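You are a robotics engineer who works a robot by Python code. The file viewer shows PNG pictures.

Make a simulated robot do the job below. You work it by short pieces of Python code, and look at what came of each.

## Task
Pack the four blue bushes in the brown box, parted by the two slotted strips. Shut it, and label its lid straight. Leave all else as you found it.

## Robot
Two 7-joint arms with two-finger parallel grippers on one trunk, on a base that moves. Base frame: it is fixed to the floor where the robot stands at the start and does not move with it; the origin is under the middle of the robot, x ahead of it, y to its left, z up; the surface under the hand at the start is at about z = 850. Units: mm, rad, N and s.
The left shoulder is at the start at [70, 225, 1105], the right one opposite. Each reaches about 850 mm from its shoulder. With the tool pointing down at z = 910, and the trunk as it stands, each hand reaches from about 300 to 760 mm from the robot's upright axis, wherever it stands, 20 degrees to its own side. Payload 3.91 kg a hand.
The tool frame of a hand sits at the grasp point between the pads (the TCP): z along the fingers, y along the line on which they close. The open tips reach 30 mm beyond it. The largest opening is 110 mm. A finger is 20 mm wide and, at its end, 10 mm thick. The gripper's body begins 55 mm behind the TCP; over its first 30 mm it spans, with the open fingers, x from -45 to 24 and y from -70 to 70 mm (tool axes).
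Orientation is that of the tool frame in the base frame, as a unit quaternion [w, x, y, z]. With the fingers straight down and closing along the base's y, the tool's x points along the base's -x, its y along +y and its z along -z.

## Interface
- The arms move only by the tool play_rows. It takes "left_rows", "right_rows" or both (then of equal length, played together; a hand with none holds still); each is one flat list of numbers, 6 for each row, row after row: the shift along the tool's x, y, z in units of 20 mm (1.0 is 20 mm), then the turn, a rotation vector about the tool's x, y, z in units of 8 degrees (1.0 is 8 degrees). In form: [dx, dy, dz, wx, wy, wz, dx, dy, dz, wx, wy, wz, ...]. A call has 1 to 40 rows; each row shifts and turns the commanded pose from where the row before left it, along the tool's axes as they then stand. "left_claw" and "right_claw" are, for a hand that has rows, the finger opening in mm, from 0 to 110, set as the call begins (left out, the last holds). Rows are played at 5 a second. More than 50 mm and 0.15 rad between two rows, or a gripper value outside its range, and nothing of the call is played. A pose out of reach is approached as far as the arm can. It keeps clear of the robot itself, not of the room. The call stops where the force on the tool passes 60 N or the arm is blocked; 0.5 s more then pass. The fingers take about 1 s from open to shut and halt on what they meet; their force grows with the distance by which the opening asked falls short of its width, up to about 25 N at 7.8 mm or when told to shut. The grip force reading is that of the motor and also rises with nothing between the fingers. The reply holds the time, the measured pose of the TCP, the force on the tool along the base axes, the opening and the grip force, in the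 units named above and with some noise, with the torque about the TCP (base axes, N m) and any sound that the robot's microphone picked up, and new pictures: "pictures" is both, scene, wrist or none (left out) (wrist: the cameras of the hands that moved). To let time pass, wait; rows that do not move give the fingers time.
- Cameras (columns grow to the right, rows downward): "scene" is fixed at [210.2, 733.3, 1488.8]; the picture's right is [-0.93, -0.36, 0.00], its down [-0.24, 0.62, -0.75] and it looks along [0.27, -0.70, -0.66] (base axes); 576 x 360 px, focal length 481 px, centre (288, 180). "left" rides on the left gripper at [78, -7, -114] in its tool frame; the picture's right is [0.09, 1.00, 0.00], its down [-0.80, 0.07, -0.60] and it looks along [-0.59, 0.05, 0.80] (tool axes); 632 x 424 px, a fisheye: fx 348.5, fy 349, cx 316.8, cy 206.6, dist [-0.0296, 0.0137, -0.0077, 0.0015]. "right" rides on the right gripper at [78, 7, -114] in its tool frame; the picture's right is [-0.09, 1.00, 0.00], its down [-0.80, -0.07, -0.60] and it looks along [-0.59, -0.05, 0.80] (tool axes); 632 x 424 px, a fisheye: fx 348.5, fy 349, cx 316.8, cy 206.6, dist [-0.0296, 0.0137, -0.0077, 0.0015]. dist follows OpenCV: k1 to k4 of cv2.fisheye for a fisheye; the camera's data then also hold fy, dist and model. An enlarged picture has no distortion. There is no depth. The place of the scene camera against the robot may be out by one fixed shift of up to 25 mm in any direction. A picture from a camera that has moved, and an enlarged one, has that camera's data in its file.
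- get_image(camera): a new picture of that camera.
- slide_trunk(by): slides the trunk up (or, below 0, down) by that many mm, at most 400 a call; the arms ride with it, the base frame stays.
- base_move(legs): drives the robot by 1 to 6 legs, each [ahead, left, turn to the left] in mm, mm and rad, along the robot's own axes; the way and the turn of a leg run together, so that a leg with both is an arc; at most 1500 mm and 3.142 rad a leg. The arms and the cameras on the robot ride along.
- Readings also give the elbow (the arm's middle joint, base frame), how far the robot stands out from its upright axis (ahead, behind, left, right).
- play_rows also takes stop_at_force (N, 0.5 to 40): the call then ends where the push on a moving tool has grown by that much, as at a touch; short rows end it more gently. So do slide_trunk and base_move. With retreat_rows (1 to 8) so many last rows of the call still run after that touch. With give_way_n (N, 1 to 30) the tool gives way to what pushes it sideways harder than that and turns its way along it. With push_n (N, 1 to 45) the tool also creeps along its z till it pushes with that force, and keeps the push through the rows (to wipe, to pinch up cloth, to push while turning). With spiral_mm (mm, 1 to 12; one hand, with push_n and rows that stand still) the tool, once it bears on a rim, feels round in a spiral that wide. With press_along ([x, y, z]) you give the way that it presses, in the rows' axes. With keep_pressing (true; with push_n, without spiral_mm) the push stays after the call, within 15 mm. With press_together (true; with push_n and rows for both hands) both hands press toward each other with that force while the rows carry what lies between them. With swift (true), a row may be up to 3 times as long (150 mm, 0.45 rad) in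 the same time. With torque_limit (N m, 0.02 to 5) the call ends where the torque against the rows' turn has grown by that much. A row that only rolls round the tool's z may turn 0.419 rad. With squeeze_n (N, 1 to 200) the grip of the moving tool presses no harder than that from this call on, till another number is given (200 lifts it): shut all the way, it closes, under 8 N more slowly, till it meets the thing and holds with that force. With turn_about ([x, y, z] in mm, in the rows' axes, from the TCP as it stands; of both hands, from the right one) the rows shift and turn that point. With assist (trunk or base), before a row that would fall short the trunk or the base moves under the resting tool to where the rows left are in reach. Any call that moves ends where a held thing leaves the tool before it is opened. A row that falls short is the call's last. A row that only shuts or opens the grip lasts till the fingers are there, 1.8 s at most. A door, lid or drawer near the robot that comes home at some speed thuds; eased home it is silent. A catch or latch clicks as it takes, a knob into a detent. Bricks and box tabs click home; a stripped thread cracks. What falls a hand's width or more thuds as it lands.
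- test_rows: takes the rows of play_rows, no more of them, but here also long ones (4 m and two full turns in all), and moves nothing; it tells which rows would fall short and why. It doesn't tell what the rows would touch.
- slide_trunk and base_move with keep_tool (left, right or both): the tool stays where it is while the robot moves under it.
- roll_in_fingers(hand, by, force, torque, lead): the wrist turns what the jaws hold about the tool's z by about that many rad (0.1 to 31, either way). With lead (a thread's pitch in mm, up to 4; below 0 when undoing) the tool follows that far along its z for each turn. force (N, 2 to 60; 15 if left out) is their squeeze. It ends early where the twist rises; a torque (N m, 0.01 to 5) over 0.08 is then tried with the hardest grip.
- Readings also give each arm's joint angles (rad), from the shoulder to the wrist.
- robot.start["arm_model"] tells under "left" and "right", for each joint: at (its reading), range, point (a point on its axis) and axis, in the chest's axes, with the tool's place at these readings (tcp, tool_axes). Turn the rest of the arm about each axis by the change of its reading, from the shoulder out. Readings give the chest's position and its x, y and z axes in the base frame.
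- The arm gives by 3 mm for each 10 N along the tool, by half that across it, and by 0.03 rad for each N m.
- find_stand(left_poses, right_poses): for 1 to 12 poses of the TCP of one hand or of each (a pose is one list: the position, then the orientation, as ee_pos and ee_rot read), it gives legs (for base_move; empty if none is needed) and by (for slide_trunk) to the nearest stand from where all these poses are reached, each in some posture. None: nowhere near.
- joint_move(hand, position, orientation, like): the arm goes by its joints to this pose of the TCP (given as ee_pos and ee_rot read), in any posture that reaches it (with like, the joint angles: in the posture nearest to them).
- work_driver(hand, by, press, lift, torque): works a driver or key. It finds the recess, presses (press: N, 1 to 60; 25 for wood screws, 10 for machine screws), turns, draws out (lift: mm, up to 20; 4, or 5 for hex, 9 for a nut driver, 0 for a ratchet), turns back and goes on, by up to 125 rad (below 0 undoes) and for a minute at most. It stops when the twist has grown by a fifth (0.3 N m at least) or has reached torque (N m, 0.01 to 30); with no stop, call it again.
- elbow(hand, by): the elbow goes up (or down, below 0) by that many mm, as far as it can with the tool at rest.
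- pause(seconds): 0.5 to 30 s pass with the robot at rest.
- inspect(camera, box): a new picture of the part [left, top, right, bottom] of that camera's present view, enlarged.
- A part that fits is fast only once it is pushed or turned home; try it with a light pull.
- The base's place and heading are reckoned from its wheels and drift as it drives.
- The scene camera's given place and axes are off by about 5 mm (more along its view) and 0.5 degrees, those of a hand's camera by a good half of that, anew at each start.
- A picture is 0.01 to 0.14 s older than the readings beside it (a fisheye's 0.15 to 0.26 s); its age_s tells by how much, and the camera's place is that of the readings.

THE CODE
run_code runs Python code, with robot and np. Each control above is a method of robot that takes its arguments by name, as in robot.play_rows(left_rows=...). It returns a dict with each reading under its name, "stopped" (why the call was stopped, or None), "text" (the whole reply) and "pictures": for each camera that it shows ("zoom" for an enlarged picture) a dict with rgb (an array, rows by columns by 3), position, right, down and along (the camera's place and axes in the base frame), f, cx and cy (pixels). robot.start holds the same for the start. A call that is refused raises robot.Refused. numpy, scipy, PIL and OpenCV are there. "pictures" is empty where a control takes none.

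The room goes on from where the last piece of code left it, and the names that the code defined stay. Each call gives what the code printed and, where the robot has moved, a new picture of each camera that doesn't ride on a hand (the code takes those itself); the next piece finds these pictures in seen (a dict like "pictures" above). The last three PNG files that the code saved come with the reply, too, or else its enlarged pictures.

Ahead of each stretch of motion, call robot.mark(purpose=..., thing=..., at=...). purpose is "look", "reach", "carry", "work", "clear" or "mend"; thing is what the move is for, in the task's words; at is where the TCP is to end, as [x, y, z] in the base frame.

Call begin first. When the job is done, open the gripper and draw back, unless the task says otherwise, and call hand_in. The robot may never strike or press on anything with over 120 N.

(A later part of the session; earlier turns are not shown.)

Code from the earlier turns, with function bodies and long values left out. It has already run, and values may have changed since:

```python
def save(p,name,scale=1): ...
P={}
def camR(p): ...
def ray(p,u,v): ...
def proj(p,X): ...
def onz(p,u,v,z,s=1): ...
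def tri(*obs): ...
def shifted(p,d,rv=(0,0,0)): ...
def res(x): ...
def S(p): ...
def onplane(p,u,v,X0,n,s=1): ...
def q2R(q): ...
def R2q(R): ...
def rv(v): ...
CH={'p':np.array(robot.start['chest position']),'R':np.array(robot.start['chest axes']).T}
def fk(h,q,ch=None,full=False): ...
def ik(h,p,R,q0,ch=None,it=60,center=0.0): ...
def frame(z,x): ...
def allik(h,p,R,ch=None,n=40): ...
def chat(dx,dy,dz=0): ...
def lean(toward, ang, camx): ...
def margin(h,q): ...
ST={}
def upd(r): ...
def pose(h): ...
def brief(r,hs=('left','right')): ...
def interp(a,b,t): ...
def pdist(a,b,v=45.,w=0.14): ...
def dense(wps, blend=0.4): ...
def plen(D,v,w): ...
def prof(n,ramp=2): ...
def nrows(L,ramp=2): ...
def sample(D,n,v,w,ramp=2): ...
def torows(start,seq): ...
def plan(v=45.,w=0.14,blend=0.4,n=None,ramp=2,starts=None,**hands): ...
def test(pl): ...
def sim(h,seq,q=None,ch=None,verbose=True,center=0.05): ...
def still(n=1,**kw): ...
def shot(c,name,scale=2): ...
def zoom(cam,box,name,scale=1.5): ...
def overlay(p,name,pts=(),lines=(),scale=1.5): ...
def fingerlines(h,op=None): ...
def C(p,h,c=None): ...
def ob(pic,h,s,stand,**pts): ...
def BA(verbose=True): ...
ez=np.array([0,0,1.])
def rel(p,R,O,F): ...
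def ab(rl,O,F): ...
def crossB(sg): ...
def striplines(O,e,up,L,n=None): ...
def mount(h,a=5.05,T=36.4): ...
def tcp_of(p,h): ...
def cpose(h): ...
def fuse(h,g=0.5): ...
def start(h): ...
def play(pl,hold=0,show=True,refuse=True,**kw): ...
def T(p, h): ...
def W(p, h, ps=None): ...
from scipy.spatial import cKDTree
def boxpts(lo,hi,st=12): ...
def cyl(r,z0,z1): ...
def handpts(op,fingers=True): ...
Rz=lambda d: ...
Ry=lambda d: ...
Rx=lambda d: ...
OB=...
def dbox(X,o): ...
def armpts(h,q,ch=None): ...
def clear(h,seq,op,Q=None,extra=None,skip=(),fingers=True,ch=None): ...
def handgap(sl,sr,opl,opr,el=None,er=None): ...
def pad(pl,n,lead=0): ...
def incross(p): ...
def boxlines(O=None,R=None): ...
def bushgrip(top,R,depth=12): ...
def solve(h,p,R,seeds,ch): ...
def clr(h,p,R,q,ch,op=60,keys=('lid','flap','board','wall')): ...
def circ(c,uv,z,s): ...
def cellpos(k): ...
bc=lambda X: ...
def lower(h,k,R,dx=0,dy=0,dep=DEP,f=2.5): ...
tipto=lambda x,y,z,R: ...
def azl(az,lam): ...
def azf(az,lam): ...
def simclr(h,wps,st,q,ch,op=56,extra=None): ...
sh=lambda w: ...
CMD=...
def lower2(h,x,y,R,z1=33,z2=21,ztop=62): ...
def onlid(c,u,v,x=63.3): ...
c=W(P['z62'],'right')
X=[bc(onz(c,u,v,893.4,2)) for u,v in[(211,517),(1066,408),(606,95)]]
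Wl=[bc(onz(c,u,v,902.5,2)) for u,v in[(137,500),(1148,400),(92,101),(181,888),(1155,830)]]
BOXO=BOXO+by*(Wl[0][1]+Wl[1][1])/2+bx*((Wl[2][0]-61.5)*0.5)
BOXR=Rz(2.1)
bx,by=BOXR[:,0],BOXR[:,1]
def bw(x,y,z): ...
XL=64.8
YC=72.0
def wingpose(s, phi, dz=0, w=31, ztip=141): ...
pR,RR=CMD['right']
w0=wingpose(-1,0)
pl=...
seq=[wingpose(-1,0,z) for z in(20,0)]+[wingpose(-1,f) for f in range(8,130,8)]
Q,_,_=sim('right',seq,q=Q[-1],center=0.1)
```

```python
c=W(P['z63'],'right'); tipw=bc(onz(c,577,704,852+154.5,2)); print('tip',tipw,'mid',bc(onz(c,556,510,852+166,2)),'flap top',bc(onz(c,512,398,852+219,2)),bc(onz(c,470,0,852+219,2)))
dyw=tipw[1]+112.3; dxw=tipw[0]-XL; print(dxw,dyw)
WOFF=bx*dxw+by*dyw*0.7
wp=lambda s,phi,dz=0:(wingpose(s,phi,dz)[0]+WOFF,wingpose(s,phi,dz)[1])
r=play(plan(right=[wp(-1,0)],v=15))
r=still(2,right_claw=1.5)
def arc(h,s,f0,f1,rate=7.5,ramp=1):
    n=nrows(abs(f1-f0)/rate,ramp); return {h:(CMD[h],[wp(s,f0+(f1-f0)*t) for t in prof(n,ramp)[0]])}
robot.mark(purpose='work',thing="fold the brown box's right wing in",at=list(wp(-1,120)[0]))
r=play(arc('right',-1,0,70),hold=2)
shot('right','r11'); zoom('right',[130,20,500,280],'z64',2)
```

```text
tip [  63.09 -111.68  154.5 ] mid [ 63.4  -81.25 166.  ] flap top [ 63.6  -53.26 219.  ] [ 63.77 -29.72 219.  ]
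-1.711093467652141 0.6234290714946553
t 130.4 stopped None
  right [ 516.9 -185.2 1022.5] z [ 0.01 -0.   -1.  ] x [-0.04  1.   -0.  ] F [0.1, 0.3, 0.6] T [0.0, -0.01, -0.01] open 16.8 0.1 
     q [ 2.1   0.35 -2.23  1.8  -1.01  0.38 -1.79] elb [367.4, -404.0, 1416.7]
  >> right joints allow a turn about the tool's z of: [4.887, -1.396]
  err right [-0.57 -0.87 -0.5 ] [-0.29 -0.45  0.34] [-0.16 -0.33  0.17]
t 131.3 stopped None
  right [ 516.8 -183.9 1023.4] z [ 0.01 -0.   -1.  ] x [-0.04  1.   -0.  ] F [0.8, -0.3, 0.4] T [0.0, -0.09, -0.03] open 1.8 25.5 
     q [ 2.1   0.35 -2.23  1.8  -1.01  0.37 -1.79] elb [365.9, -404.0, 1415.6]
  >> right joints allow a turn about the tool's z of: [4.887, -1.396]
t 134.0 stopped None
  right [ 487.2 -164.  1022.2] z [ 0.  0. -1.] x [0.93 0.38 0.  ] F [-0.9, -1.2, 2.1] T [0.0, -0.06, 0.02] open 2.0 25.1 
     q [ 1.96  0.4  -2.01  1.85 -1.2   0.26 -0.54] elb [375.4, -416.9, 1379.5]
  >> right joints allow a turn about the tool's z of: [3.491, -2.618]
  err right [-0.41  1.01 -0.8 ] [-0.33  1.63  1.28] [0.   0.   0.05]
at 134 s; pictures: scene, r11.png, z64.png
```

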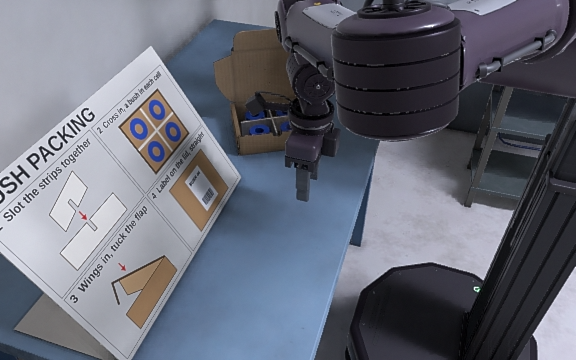

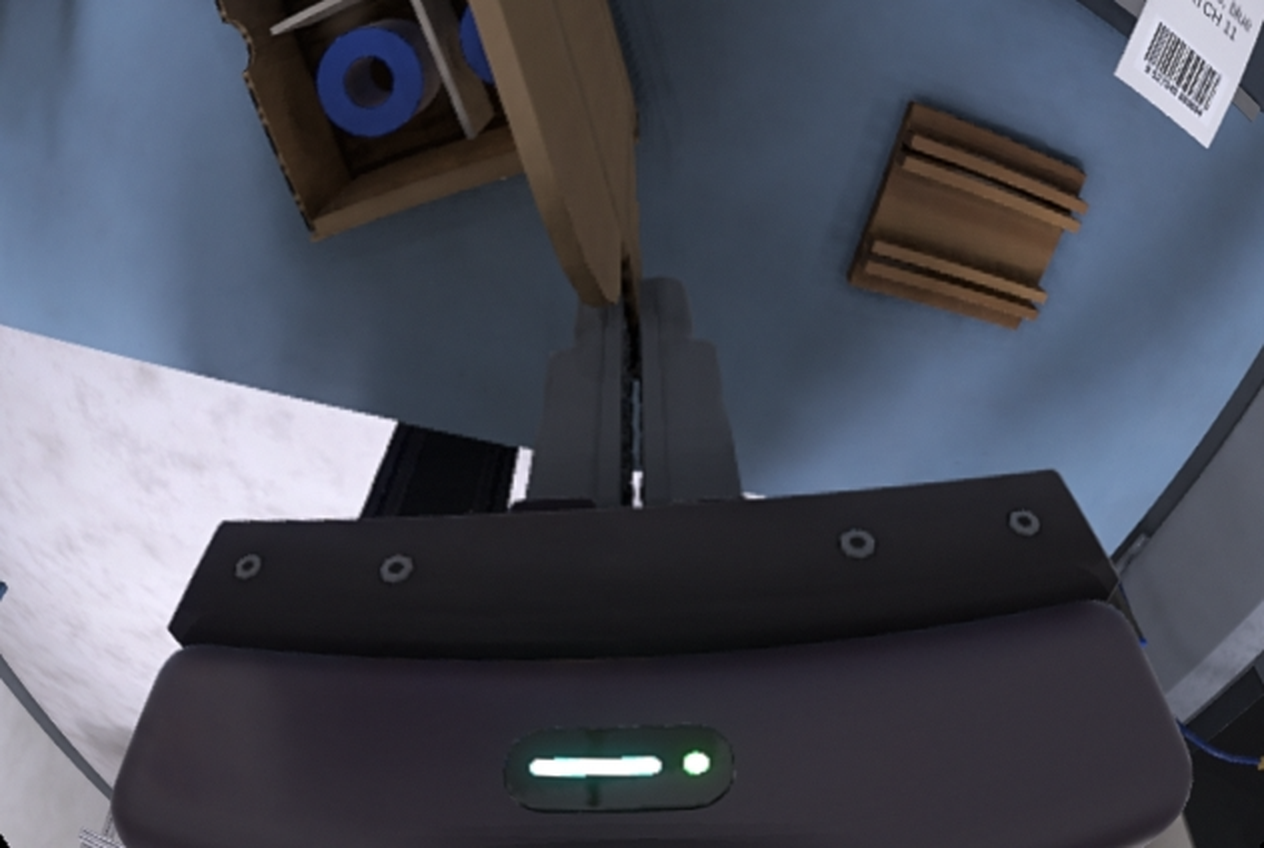

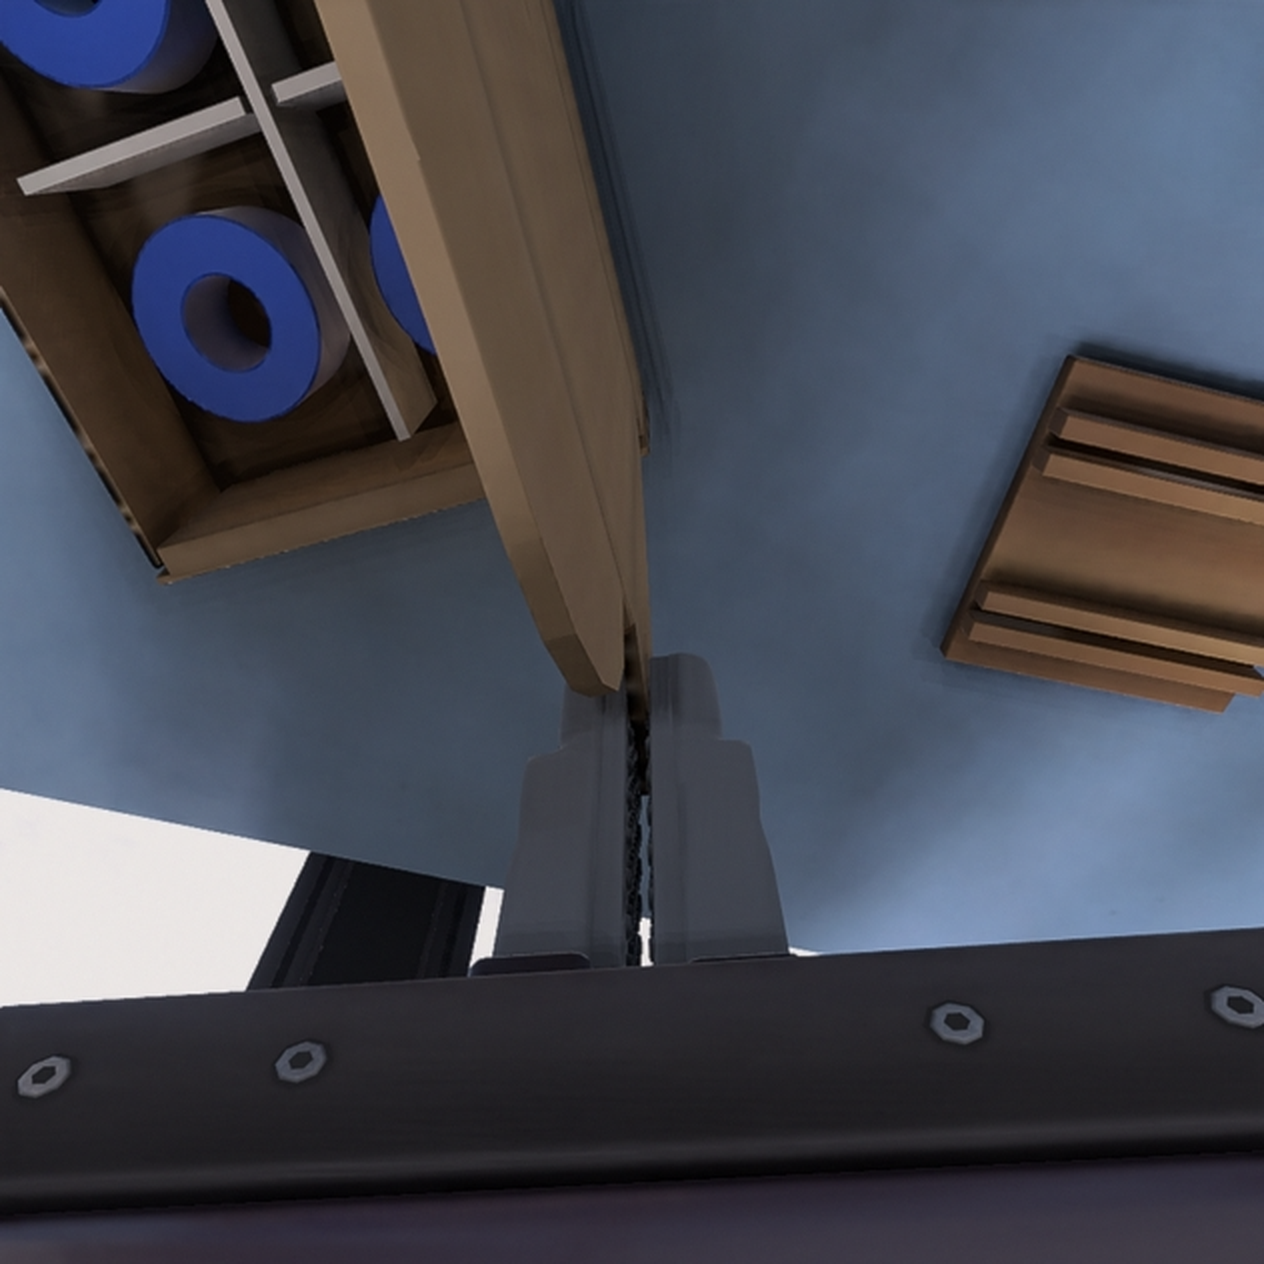

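```python
c=W(P['r11'],'right'); c64=W(P['z64'],'right')
fr=onz(c64,160,548,902.5,2); print('front right inner corner',fr,'side wall pt',onz(c64,470,463,902.5,2))
n1=onz(c,250,68,902.5,2); n2=onz(c,228,22,902.5,2); print('notch',n1,n2)
sd=onz(c64,470,463,902.5,2)-fr; yw=np.degrees(np.arctan2(sd[1],sd[0])); fd=n1-onz(c64,160,566,902.5,2); print('yaw',yw,np.degrees(np.arctan2(fd[1],fd[0]))-90)
R1=Rz(yw); O1=fr-R1@np.array([-60.6,-76.3,50.5]); print('origin',O1,'crease',O1+R1@np.array([XL,-YC,0]),bw(XL,-YC,0)+WOFF)
zoom('scene',[200,20,320,160],'z65',2); shot('left','l10',1.5)
def wallpose(O,R,lam,y=50,zt=30,cam=-1):
    Rg=lean(R[:,1],lam,cam*R[:,1]); return O+R@np.array([-64.6,y,zt])-30*Rg[:,2],Rg
for lam in(25,35,45):
  for cam in(-1,1):
    for nm,(O,R) in dict(now=(O1,R1),home=(BOXO,BOXR)).items():
        p,Rg=wallpose(O,R,lam,cam=cam); q=solve('left',p,Rg,[np.array(ST['left_joint angles']),np.array([1.8,.5,-1.9,1.6,-1,.2,-1.8]),np.array([1.8,.5,-1.9,1.6,-1,.2,1.5])],CH)
        print(lam,cam,nm,None if q is None else (q,round(margin('left',q),2),round(clr('left',p,Rg,q,CH,16,('board',)))),end=' '); handgap([(p,Rg)],[CMD['right']],16,2)
```

```text
front right inner corner [447.82 -49.23 902.5 ] side wall pt [ 491.4  -120.34  902.5 ]
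notch [503.25 -14.69 902.5 ] [519.84  -2.28 902.5 ]
yaw -58.50046102149905 -60.195106932679195
origin [544.54 -61.03 852.  ] crease [ 517.01 -153.9   852.  ] [ 516.33 -153.35  852.  ]
25 -1 now (array([ 1.47,  0.27, -1.9 ,  0.92, -1.39,  0.54,  2.75]), np.float64(0.07), -1) hand gap [99]
25 -1 home (array([ 1.24,  0.9 , -1.72,  2.15, -0.91, -0.23, -2.01]), np.float64(0.36), 162) hand gap [66]
25 1 now (array([ 1.58,  0.26, -2.13,  1.02, -1.2 ,  0.71, -0.25]), np.float64(0.27), -1) hand gap [140]
25 1 home (array([ 1.1 ,  0.9 , -1.55,  2.14, -1.  , -0.26,  1.09]), np.float64(0.37), 162) hand gap [121]
35 -1 now (array([ 1.5 ,  0.06, -2.34,  0.64, -1.32,  1.12,  2.64]), np.float64(0.15), -34) hand gap [115]
35 -1 home (array([ 1.13,  1.03, -1.69,  2.15, -0.72, -0.12, -2.21]), np.float64(0.37), 151) hand gap [88]
35 1 now (array([ 1.56,  0.11, -2.4 ,  0.79, -1.11,  1.14, -0.31]), np.float64(0.17), -34) hand gap [161]
35 1 home (array([ 0.92,  1.03, -1.44,  2.14, -0.83, -0.15,  0.89]), np.float64(0.38), 151) hand gap [142]
45 -1 now None hand gap [134]
45 -1 home (array([ 1.04,  1.12, -1.69,  2.11, -0.54,  0.04, -2.35]), np.float64(0.4), 140) hand gap [115]
45 1 now None hand gap [183]
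45 1 home (array([ 0.78,  1.12, -1.38,  2.1 , -0.66,  0.01,  0.73]), np.float64(0.41), 140) hand gap [159]
at 134 s; pictures: z65.png, l10.png
```

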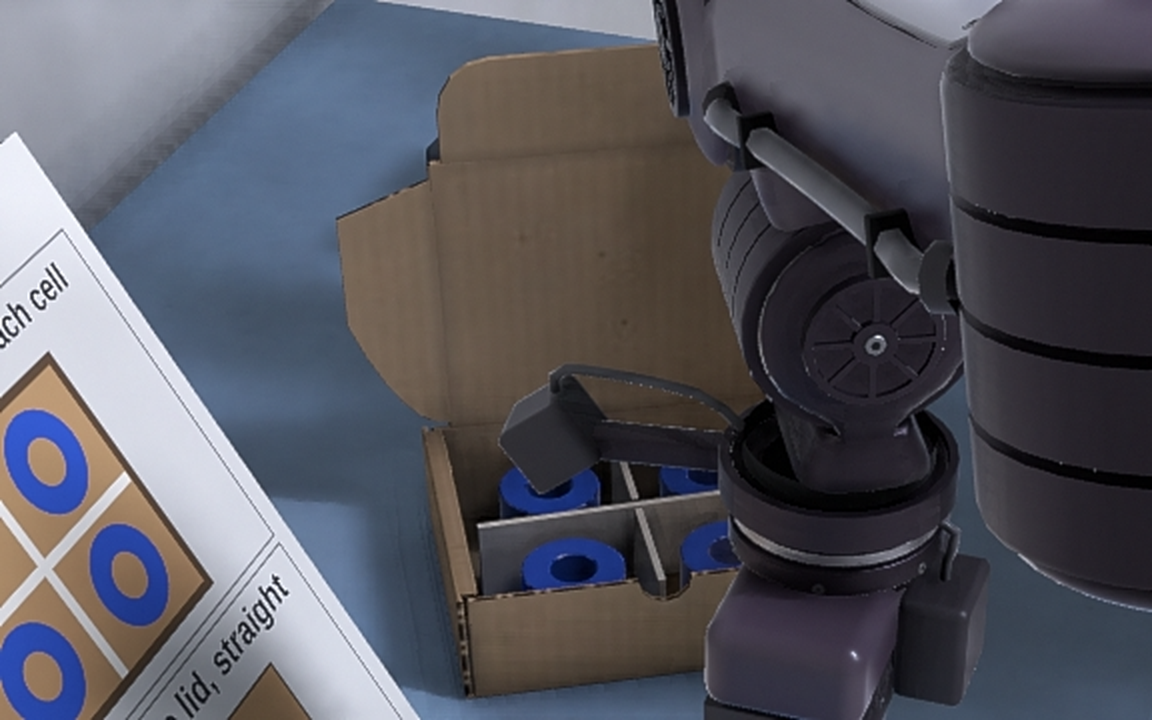

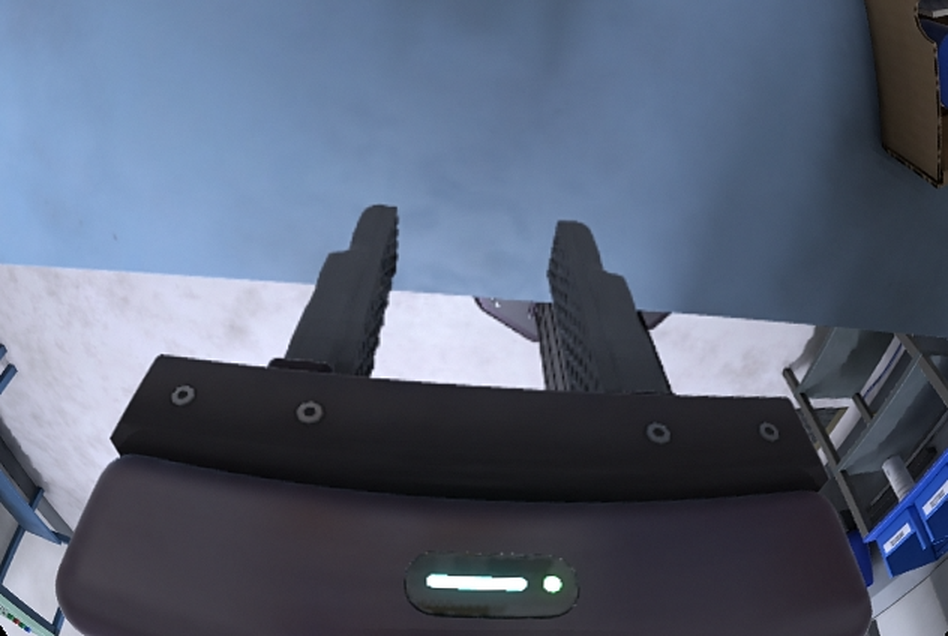

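```python
def wallpose(O,R,lam=40,y=44,zt=39.5,cam=-1,x=-64.6):
    Rg=lean(R[:,1],lam,cam*R[:,1]); return O+R@np.array([x,y,zt])-30*Rg[:,2],Rg
pw,Rw=wallpose(BOXO,BOXR); hovW=(pw+ez*36,Rw)
a=arc('right',-1,70,-8.5,rate=6.5); n=len(a['right'][1])
b=plan(left=[hovW]); nb=len(b['left'][1]); print(n,nb); N=max(n,nb+2)
pl={**pad(a,N),**plan(left=[(hovW[0]+by*45+ez*15,interp(CMD['left'],hovW,0.7)[1]),hovW],n=N)}
Q,_,_=sim('left',pl['left'][1],center=0.1); clear('left',pl['left'][1],16,Q); handgap(pl['left'][1],pl['right'][1],16,2); rt=test(pl)
if 'every row' in rt['text'] and 'short' not in rt['text']:
    robot.mark(purpose='mend',thing='brown box, turned back; left hand comes to hold its front wall',at=list(pl['right'][1][-1][0]))
    r=play(pl,hold=2,left_claw=17)
    shot('left','l11'); zoom('left',[200,0,520,260],'z66',2)
```

```text
14 15
sim left maxerr 0.0 min margin 0.12 [ 1.47  1.24 -1.77  2.39 -1.03 -0.24 -1.19] end [ 1.12  1.11 -1.58  2.23 -0.74 -0.04 -2.17]
clear left {'lid': (67.0, 16), 'flap': (68.0, 16), 'box': (18.0, 16), 'table': (69.0, 16)}
hand gap [222 217 212 198 180 164 150 138 129 120 110 100  94  90  88  88  89]
TEST n= 17 every row is in reach
t 138.6 stopped None
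  right [ 522.2 -183.6 1024.1] z [-0. -0. -1.] x [-0.18  0.98 -0.  ] F [-1.1, 1.4, 1.9] T [0.0, 0.03, -0.05] open 2.0 25.1 
     q [ 2.1   0.34 -2.24  1.77 -1.01  0.39 -1.95] elb [368.3, -401.8, 1415.2]
  left [384.7 -23.9 950.3] z [ 0.02 -0.64 -0.77] x [ 0.03 -0.77  0.64] F [-0.3, 0.2, -0.6] T [0.0, 0.01, -0.02] open 17.1 0.1 
     q [ 1.61  1.04 -2.14  2.24 -0.5   0.01 -2.07] elb [278.1, 382.9, 1276.3]
  >> left joints allow a turn about the tool's z of: [1.047, -5.061] | right joints allow a turn about the tool's z of: [5.061, -1.222]
  err right [0.17 0.22 1.1 ] [-0.5   0.88  0.76] [-0.1   0.23 -0.21]
  err left [ 0.92 -0.63 -0.18] [ 0.89 -2.   -0.96] [ 0.05  0.31 -0.06]
at 139 s; pictures: scene, l11.png, z66.png
```

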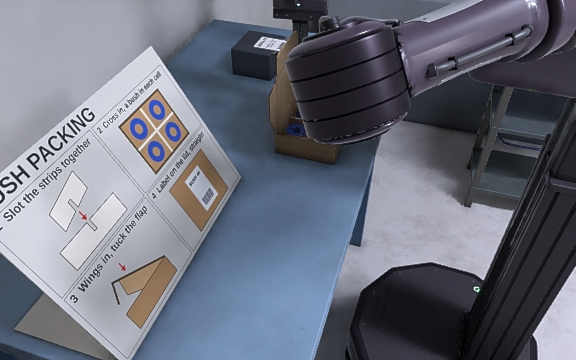

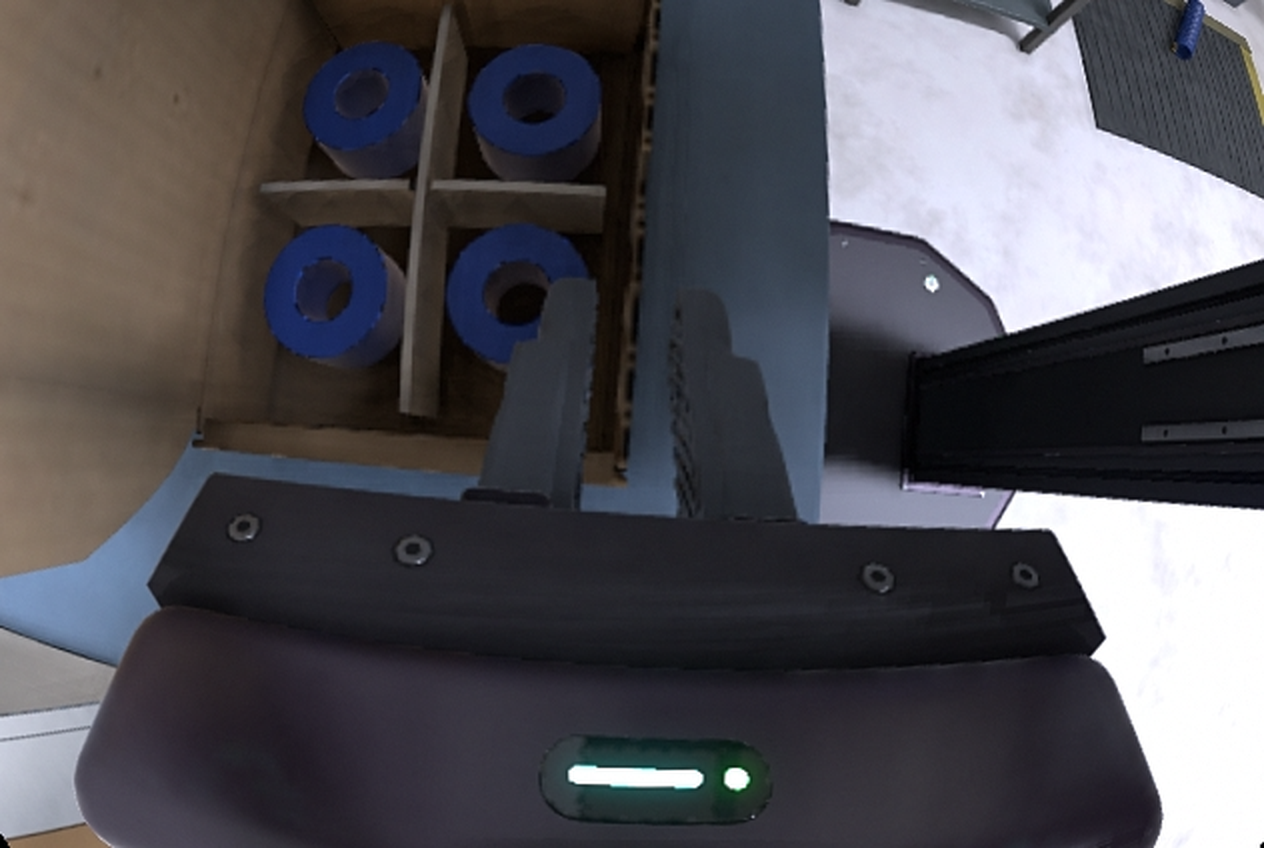

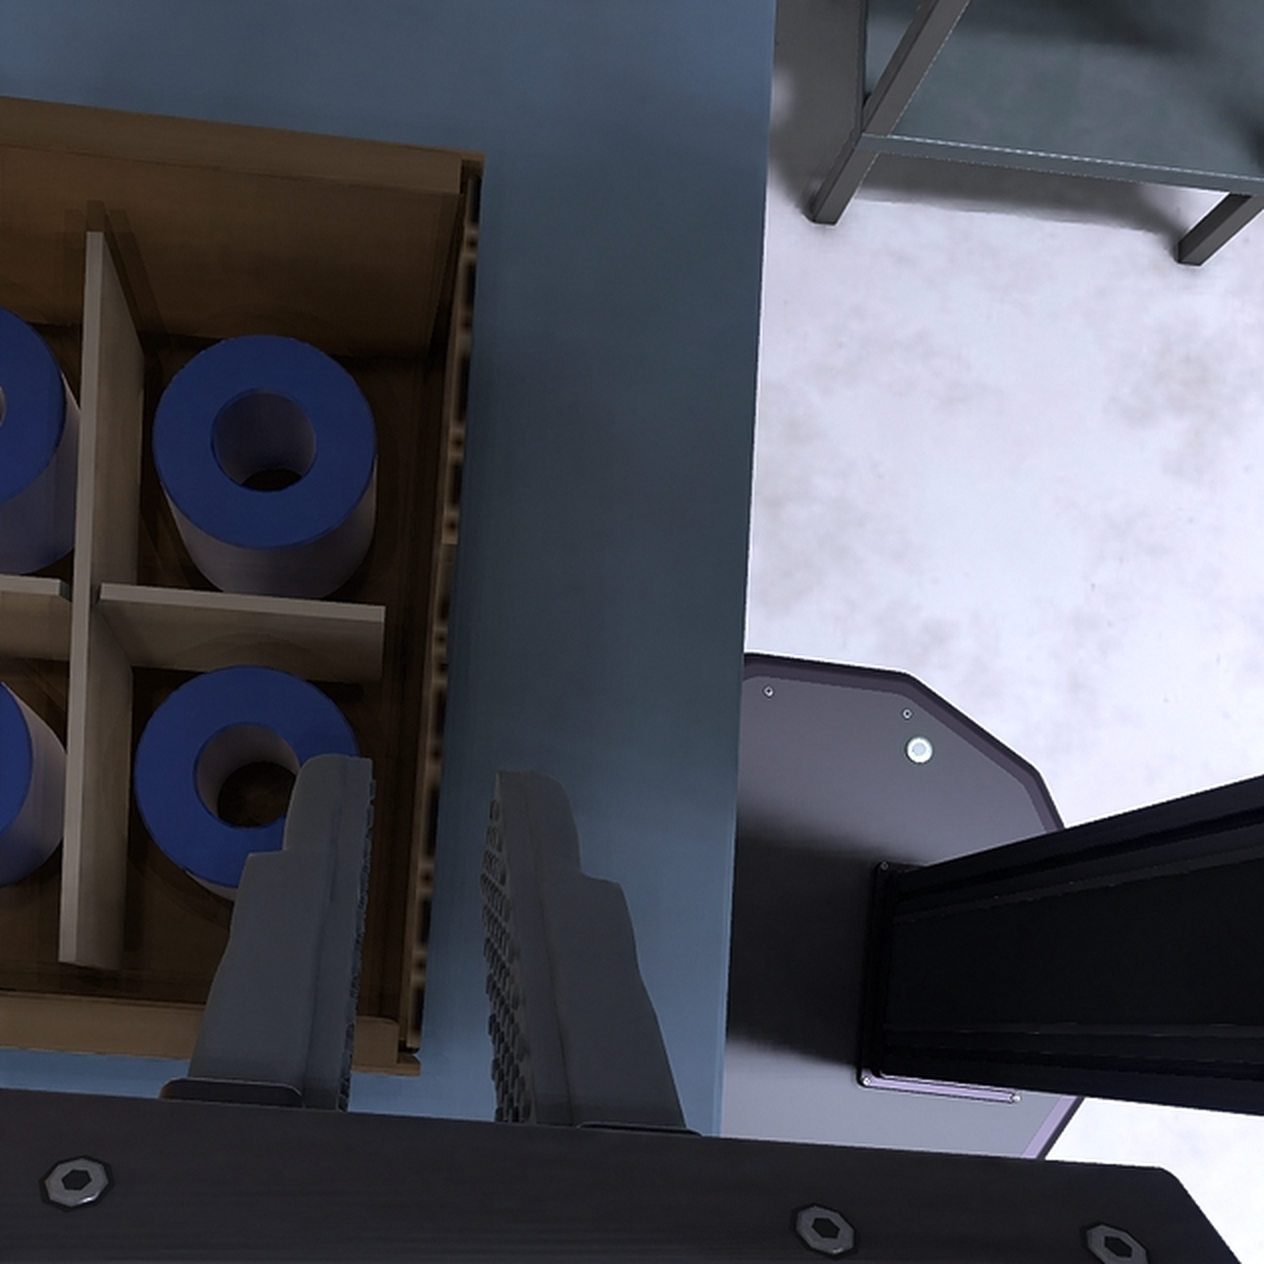

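```python
c=W(P['z66'],'left'); cl=W(P['l11'],'left')
f1=onz(c,474,178,902.3,2); f2=onz(c,414,1046,902.3,2); i1=onz(c,458,193,902.3,2); i2=onz(c,397,1020,902.3,2)
print([bc(x) for x in(f1,f2,i1,i2,onz(cl,205,421,902.3,2))],'strip',[bc(onz(c,u,v,893.2,2)) for u,v in[(95,233),(68,961),(384,613)]])
d=f2-f1; yw=np.degrees(np.arctan2(-d[0],d[1])); BOXR=Rz(yw); bx,by=BOXR[:,0],BOXR[:,1]
On=(i1+i2)/2; On=On+bx*(((f1+f2)/2-On)@bx+64.6); On[2]=852; print('yaw',yw,On,On-BOXO); BOXO=On
for k in['lid','flap','box']: OB[k]=(BOXO,BOXR)+OB[k][2:]
pw,Rw=wallpose(BOXO,BOXR)
robot.mark(purpose='reach',thing="brown box's front wall, to hold it",at=list(pw))
r=play(plan(left=[(pw,Rw)],v=15))
r=still(2,left_claw=0); print('right',r['right_ft_force'],r['right_ft_torque'])
print('crease now',bw(XL,-YC,0),'right hand crease',CMD['right'][0]+31*CMD['right'][1][:,0])
```

```text
[array([-64.96, -81.5 ,  50.3 ]), array([-65.7,  78.4,  50.3]), array([-62.23, -78.26,  50.3 ]), array([-62.39,  74.09,  50.3 ]), array([60.31, 75.65, 50.3 ])] strip [array([  5.28, -69.67,  41.2 ]), array([-2.44, 67.77, 41.2 ]), array([-54.5 ,  -1.86,  41.2 ])]
yaw 2.3644978929169795 [450.   -85.97 852.  ] [-0.66 -1.83  0.  ]
t 139.9 stopped None
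  left [383.8 -25.1 915.3] z [ 0.02 -0.64 -0.77] x [ 0.03 -0.77  0.64] F [0.1, 0.1, -1.1] T [0.0, -0.02, 0.02] open 17.1 0.1 
     q [ 1.52  1.   -2.16  2.18 -0.42 -0.02 -2.15] elb [290.1, 374.2, 1260.0]
  >> left joints allow a turn about the tool's z of: [0.873, -5.236]
  err left [0.96 0.3  0.82] [ 1.09  0.22 -0.13] [ 0.21 -0.04 -0.36]
t 140.9 stopped None
  left [383.1 -25.6 915. ] z [ 0.03 -0.64 -0.77] x [ 0.03 -0.77  0.64] F [0.2, -1.6, 1.2] T [-0.02, 0.05, -0.05] open 2.6 25.6 
     q [ 1.52  1.   -2.16  2.18 -0.42 -0.03 -2.15] elb [288.4, 376.8, 1261.0]
  >> left joints allow a turn about the tool's z of: [0.873, -5.236]
right [-0.4, 2.0, 2.2] [-0.1, 0.03, -0.06]
crease now [ 517.71 -155.23  852.  ] right hand crease [ 516.3  -153.18 1023.26]
at 141 s; pictures: scene
```

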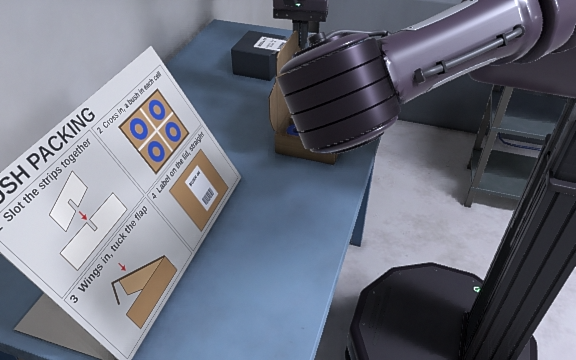

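```python
def turn(h,axp,ax,deg,rate=7.5,ramp=1,st=None):
    p,R=st or CMD[h]; n=nrows(abs(deg)/rate,ramp); ax=np.array(ax,float)
    return {h:((p,R),[(axp+rv(ax*np.radians(deg)*t)@(p-axp),rv(ax*np.radians(deg)*t)@R) for t in prof(n,ramp)[0]])}
AXR=CMD['right'][0]+31*CMD['right'][1][:,0]
pl=turn('right',AXR,ez,-126)
handgap([CMD['left']]*40,pl['right'][1],2,2); rt=test(pl)
if 'every row' in rt['text']:
    robot.mark(purpose='work',thing="fold the brown box's right wing in",at=list(pl['right'][1][-1][0]))
    r=play(pl,hold=3); print('left',r['left_ft_force'],r['left_ft_torque'])
    shot('right','r12'); zoom('right',[170,20,470,280],'z67',1.5)
```

```text
hand gap [106 110 117 117 112 108 105 103 102  99  93  87  82  80  81  84  84  83]
TEST n= 18 every row is in reach
t 145.2 stopped None
  right [ 489.  -139.9 1022.8] z [ 0.  0. -1.] x [ 0.91 -0.42  0.  ] F [0.1, -2.3, 1.8] T [-0.02, -0.05, 0.0] open 2.0 25.5 
     q [ 1.91  0.35 -1.95  1.8  -1.24  0.24  0.31] elb [389.1, -401.1, 1370.6]
  >> right joints allow a turn about the tool's z of: [2.793, -3.665]
  err right [ 0.69 -0.04 -0.48] [-0.65 -0.81 -0.02] [-0.01 -0.14  0.38]
left [-0.8, 1.8, 2.9] [-0.03, 0.02, 0.01]
at 145 s; pictures: scene, r12.png, z67.png
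```

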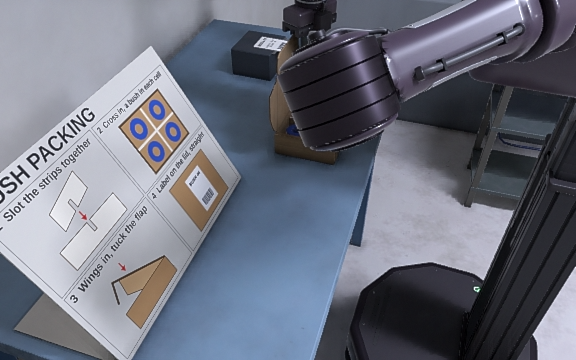

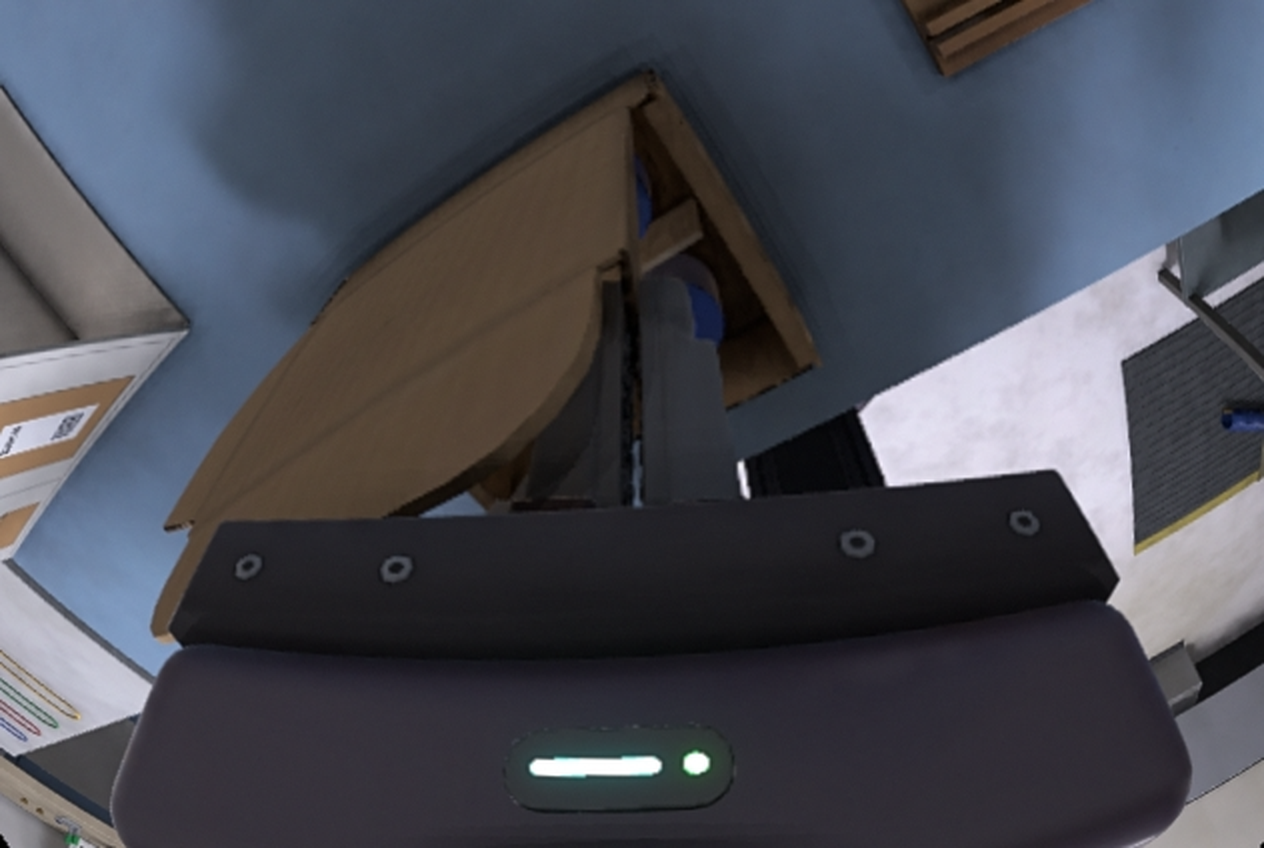

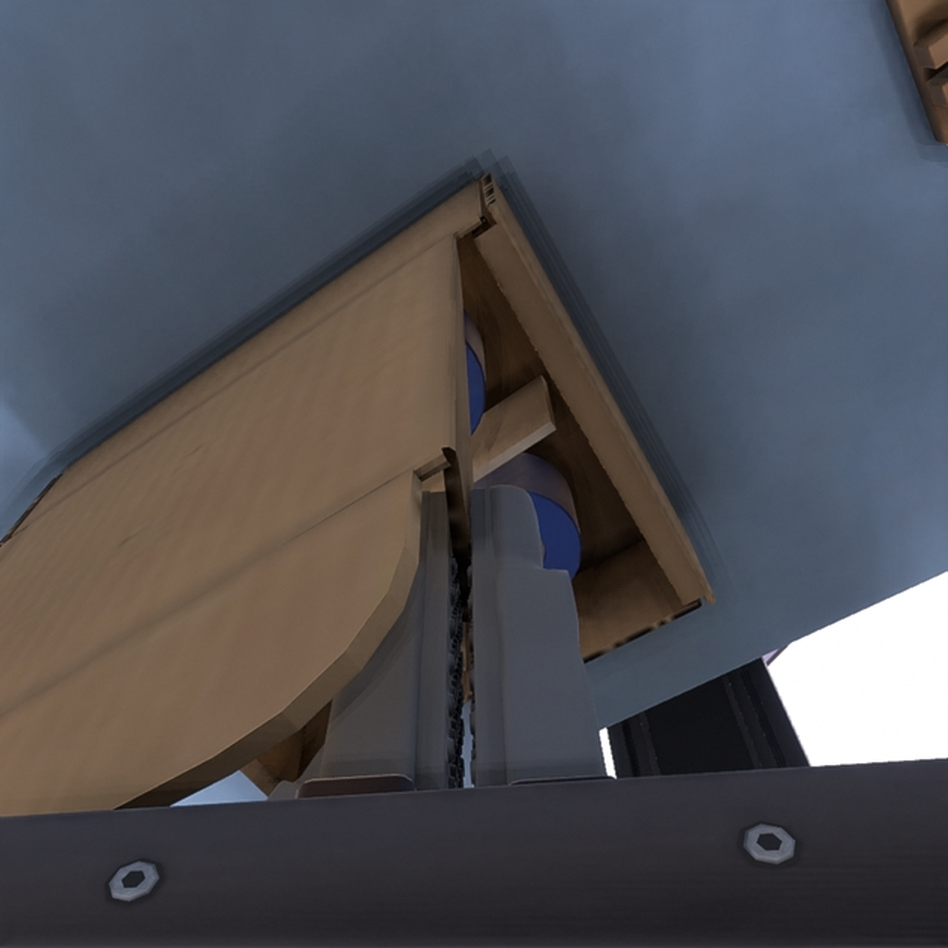

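```python
r=play(turn('right',AXR,ez,21,rate=7),hold=2); print('left',r['left_ft_force'],r['left_ft_torque'])
r=still(4,right_claw=24)
zoom('right',[230,60,410,240],'z68',2)
```

```text
t 146.5 stopped None
  right [ 486.1 -150.5 1022.3] z [ 0.  0. -1.] x [ 1.   -0.08  0.  ] F [0.8, -1.6, 1.4] T [-0.02, -0.1, 0.06] open 2.0 24.8 
     q [ 1.96  0.36 -2.01  1.84 -1.19  0.27 -0.04] elb [380.6, -407.0, 1382.8]
  >> right joints allow a turn about the tool's z of: [3.142, -3.142]
  err right [ 0.65  0.39 -0.9 ] [-0.71  0.12  0.47] [ 0.01 -0.24 -0.13]
left [0.2, 1.4, 2.6] [0.03, 0.0, 0.01]
t 147.9 stopped None
  right [ 485.7 -150.1 1021.9] z [ 0. -0. -1.] x [ 1.   -0.08  0.  ] F [1.1, -0.5, 0.0] T [-0.01, 0.0, 0.02] open 23.9 0.5 
     q [ 1.96  0.36 -2.01  1.84 -1.19  0.27 -0.04] elb [380.4, -406.0, 1383.7]
  >> right joints allow a turn about the tool's z of: [3.142, -3.142]
at 148 s; pictures: scene, z68.png
```

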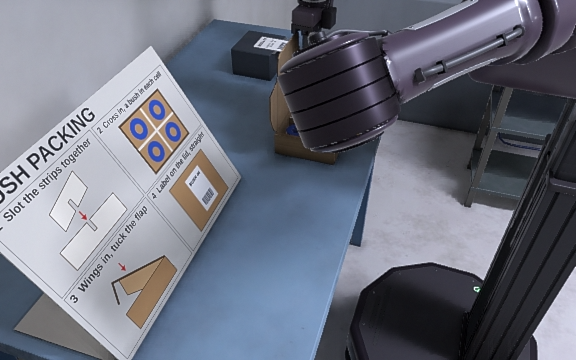

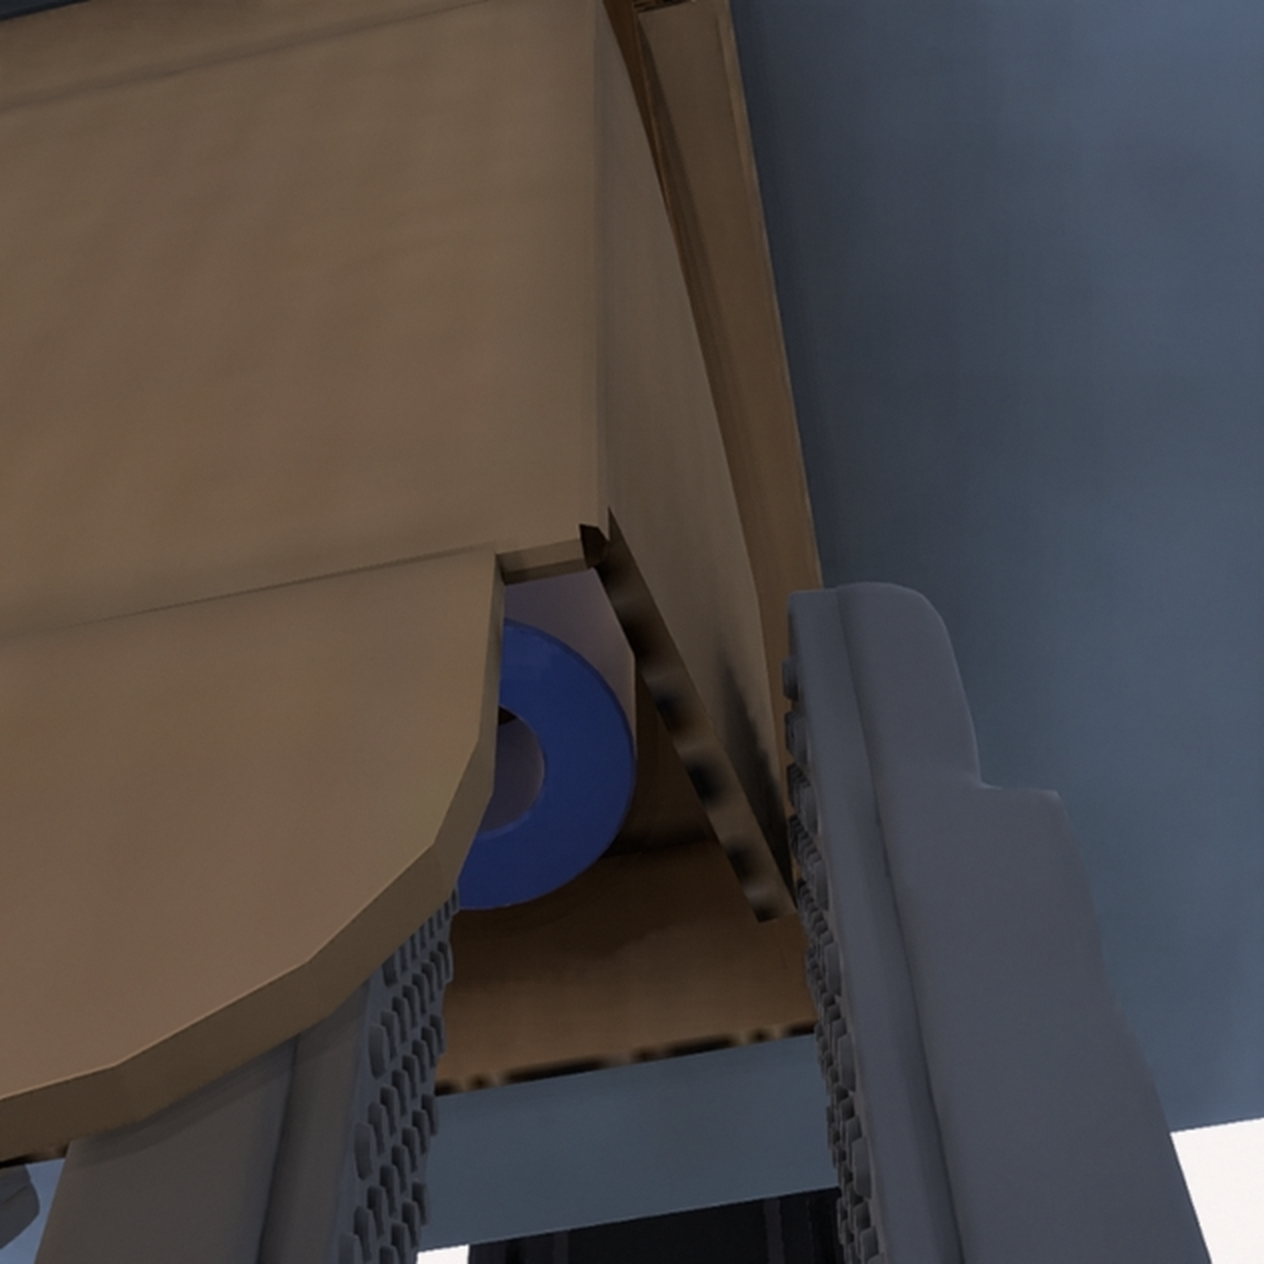

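```python
def wingang(c,s,tip,root,sc=2):
    a=bc(onz(c,*tip,852+154.5,sc)); b=bc(onz(c,*root,852+168,sc)); d=a-b
    return a,b,np.degrees(np.arctan2(-d[0],s*d[1]))
print(wingang(W(P['z68'],'right'),-1,(776,916),(612,555)))
r=still(6,right_claw=64)
zoom('right',[250,60,450,260],'z69',2)
```

```text
(array([ 23.  , -75.71, 154.5 ]), array([ 58.05, -71.16, 168.  ]), np.float64(82.59878878255604))
t 149.9 stopped None
  right [ 485.5 -150.3 1021.7] z [-0.  0. -1.] x [ 1.   -0.08 -0.  ] F [0.3, 0.0, 0.7] T [0.02, 0.02, -0.01] open 64.0 0.0 
     q [ 1.96  0.37 -2.01  1.84 -1.19  0.27 -0.04] elb [379.5, -408.0, 1377.7]
  >> right joints allow a turn about the tool's z of: [3.142, -3.142]
at 150 s; pictures: scene, z69.png
```

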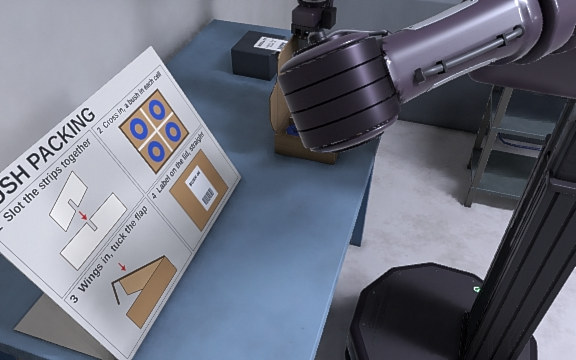

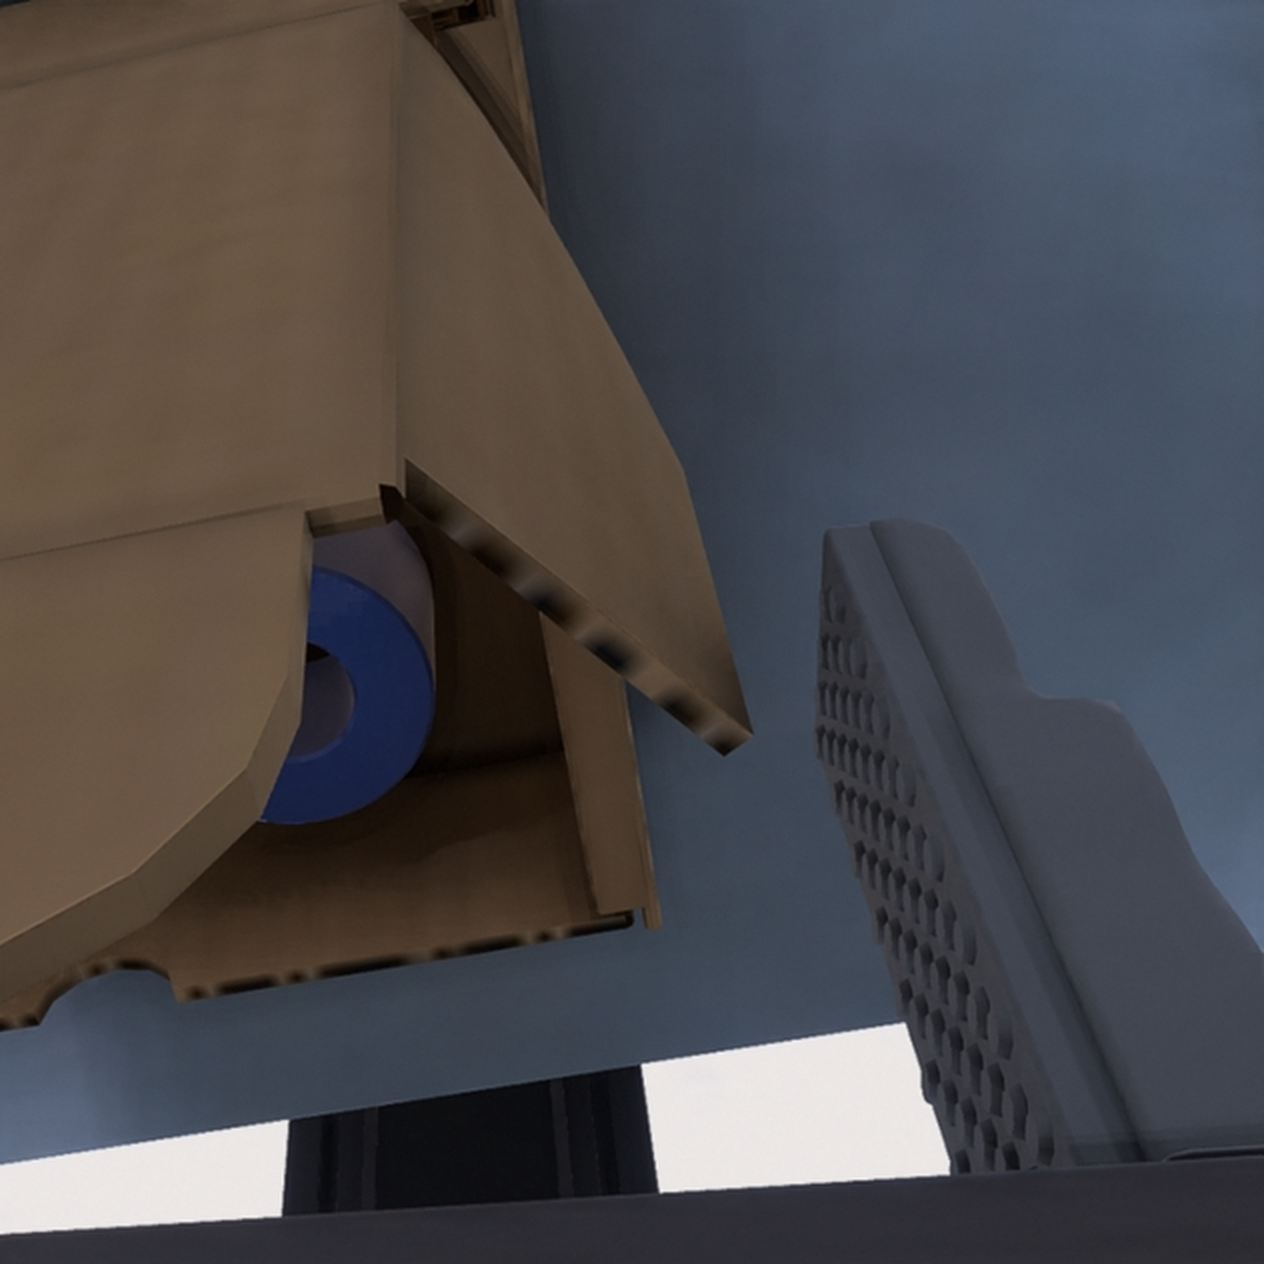

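```python
c=W(P['z69'],'right'); print(wingang(c,-1,(739,745),(412,487)))
print('rim',bc(onz(c,597,915,902.3,2)),'lid corner',bc(onz(c,390,502,852+176,2)),bc(onz(c,0,560,852+176,2)))
WOFF=np.zeros(3)
pR,RR=CMD['right']; w0=wingpose(1,0)
pl=plan(right=[(pR+ez*36,RR),(bw(15,0,215),interp((pR,RR),w0,0.6)[1]),(bw(25,100,210),w0[1]),wingpose(1,0,36)],blend=0.6)
Q,_,_=sim('right',pl['right'][1],center=0.1); clear('right',pl['right'][1],20,Q); handgap([CMD['left']]*40,pl['right'][1],3,20)
seq=[wingpose(1,0,z) for z in(20,0)]+[wingpose(1,f) for f in range(8,137,8)]
Q2,_,_=sim('right',seq,q=Q[-1],center=0.1); handgap([CMD['left']]*40,seq,3,3)
AL=armpts('left',ST['left_joint angles']); print('arm-arm',min(cKDTree(AL).query(armpts('right',q))[0].min() for q in np.vstack([Q,Q2])))
test({'right':(pl['right'][0],pl['right'][1]+seq[::2])})
```

```text
(array([ 28.3 , -90.67, 154.5 ]), array([ 59.92, -71.5 , 168.  ]), np.float64(58.76911363795959))
rim [-62.06 -74.24  50.3 ] lid corner [ 62.71 -70.74 176.  ] [ 63.81 -46.93 176.  ]
sim right maxerr 0.0 min margin 0.20 [ 2.   -0.2  -2.    1.29 -1.19  0.54  1.46] end [ 2.   -0.2  -2.    1.29 -1.19  0.54  1.46]
clear right {'lid': (6.0, 12), 'flap': (14.0, 10)}
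hand gap [85 94 91 89 81 74 67 56 39 31 29 20 36 50]
sim right maxerr 0.0 min margin 0.19 [ 1.92 -0.21 -2.02  1.27 -1.16  0.47  1.46] end [ 1.99 -0.02 -2.04  1.56 -1.09  0.42 -0.83]
hand gap [48 43 42 37 31 25 20 20 27 25 23 25 26 25 23 25 27 21 19]
arm-arm 203.05861090619683
TEST n= 24 every row is in reach
at 150 s; pictures: scene
```

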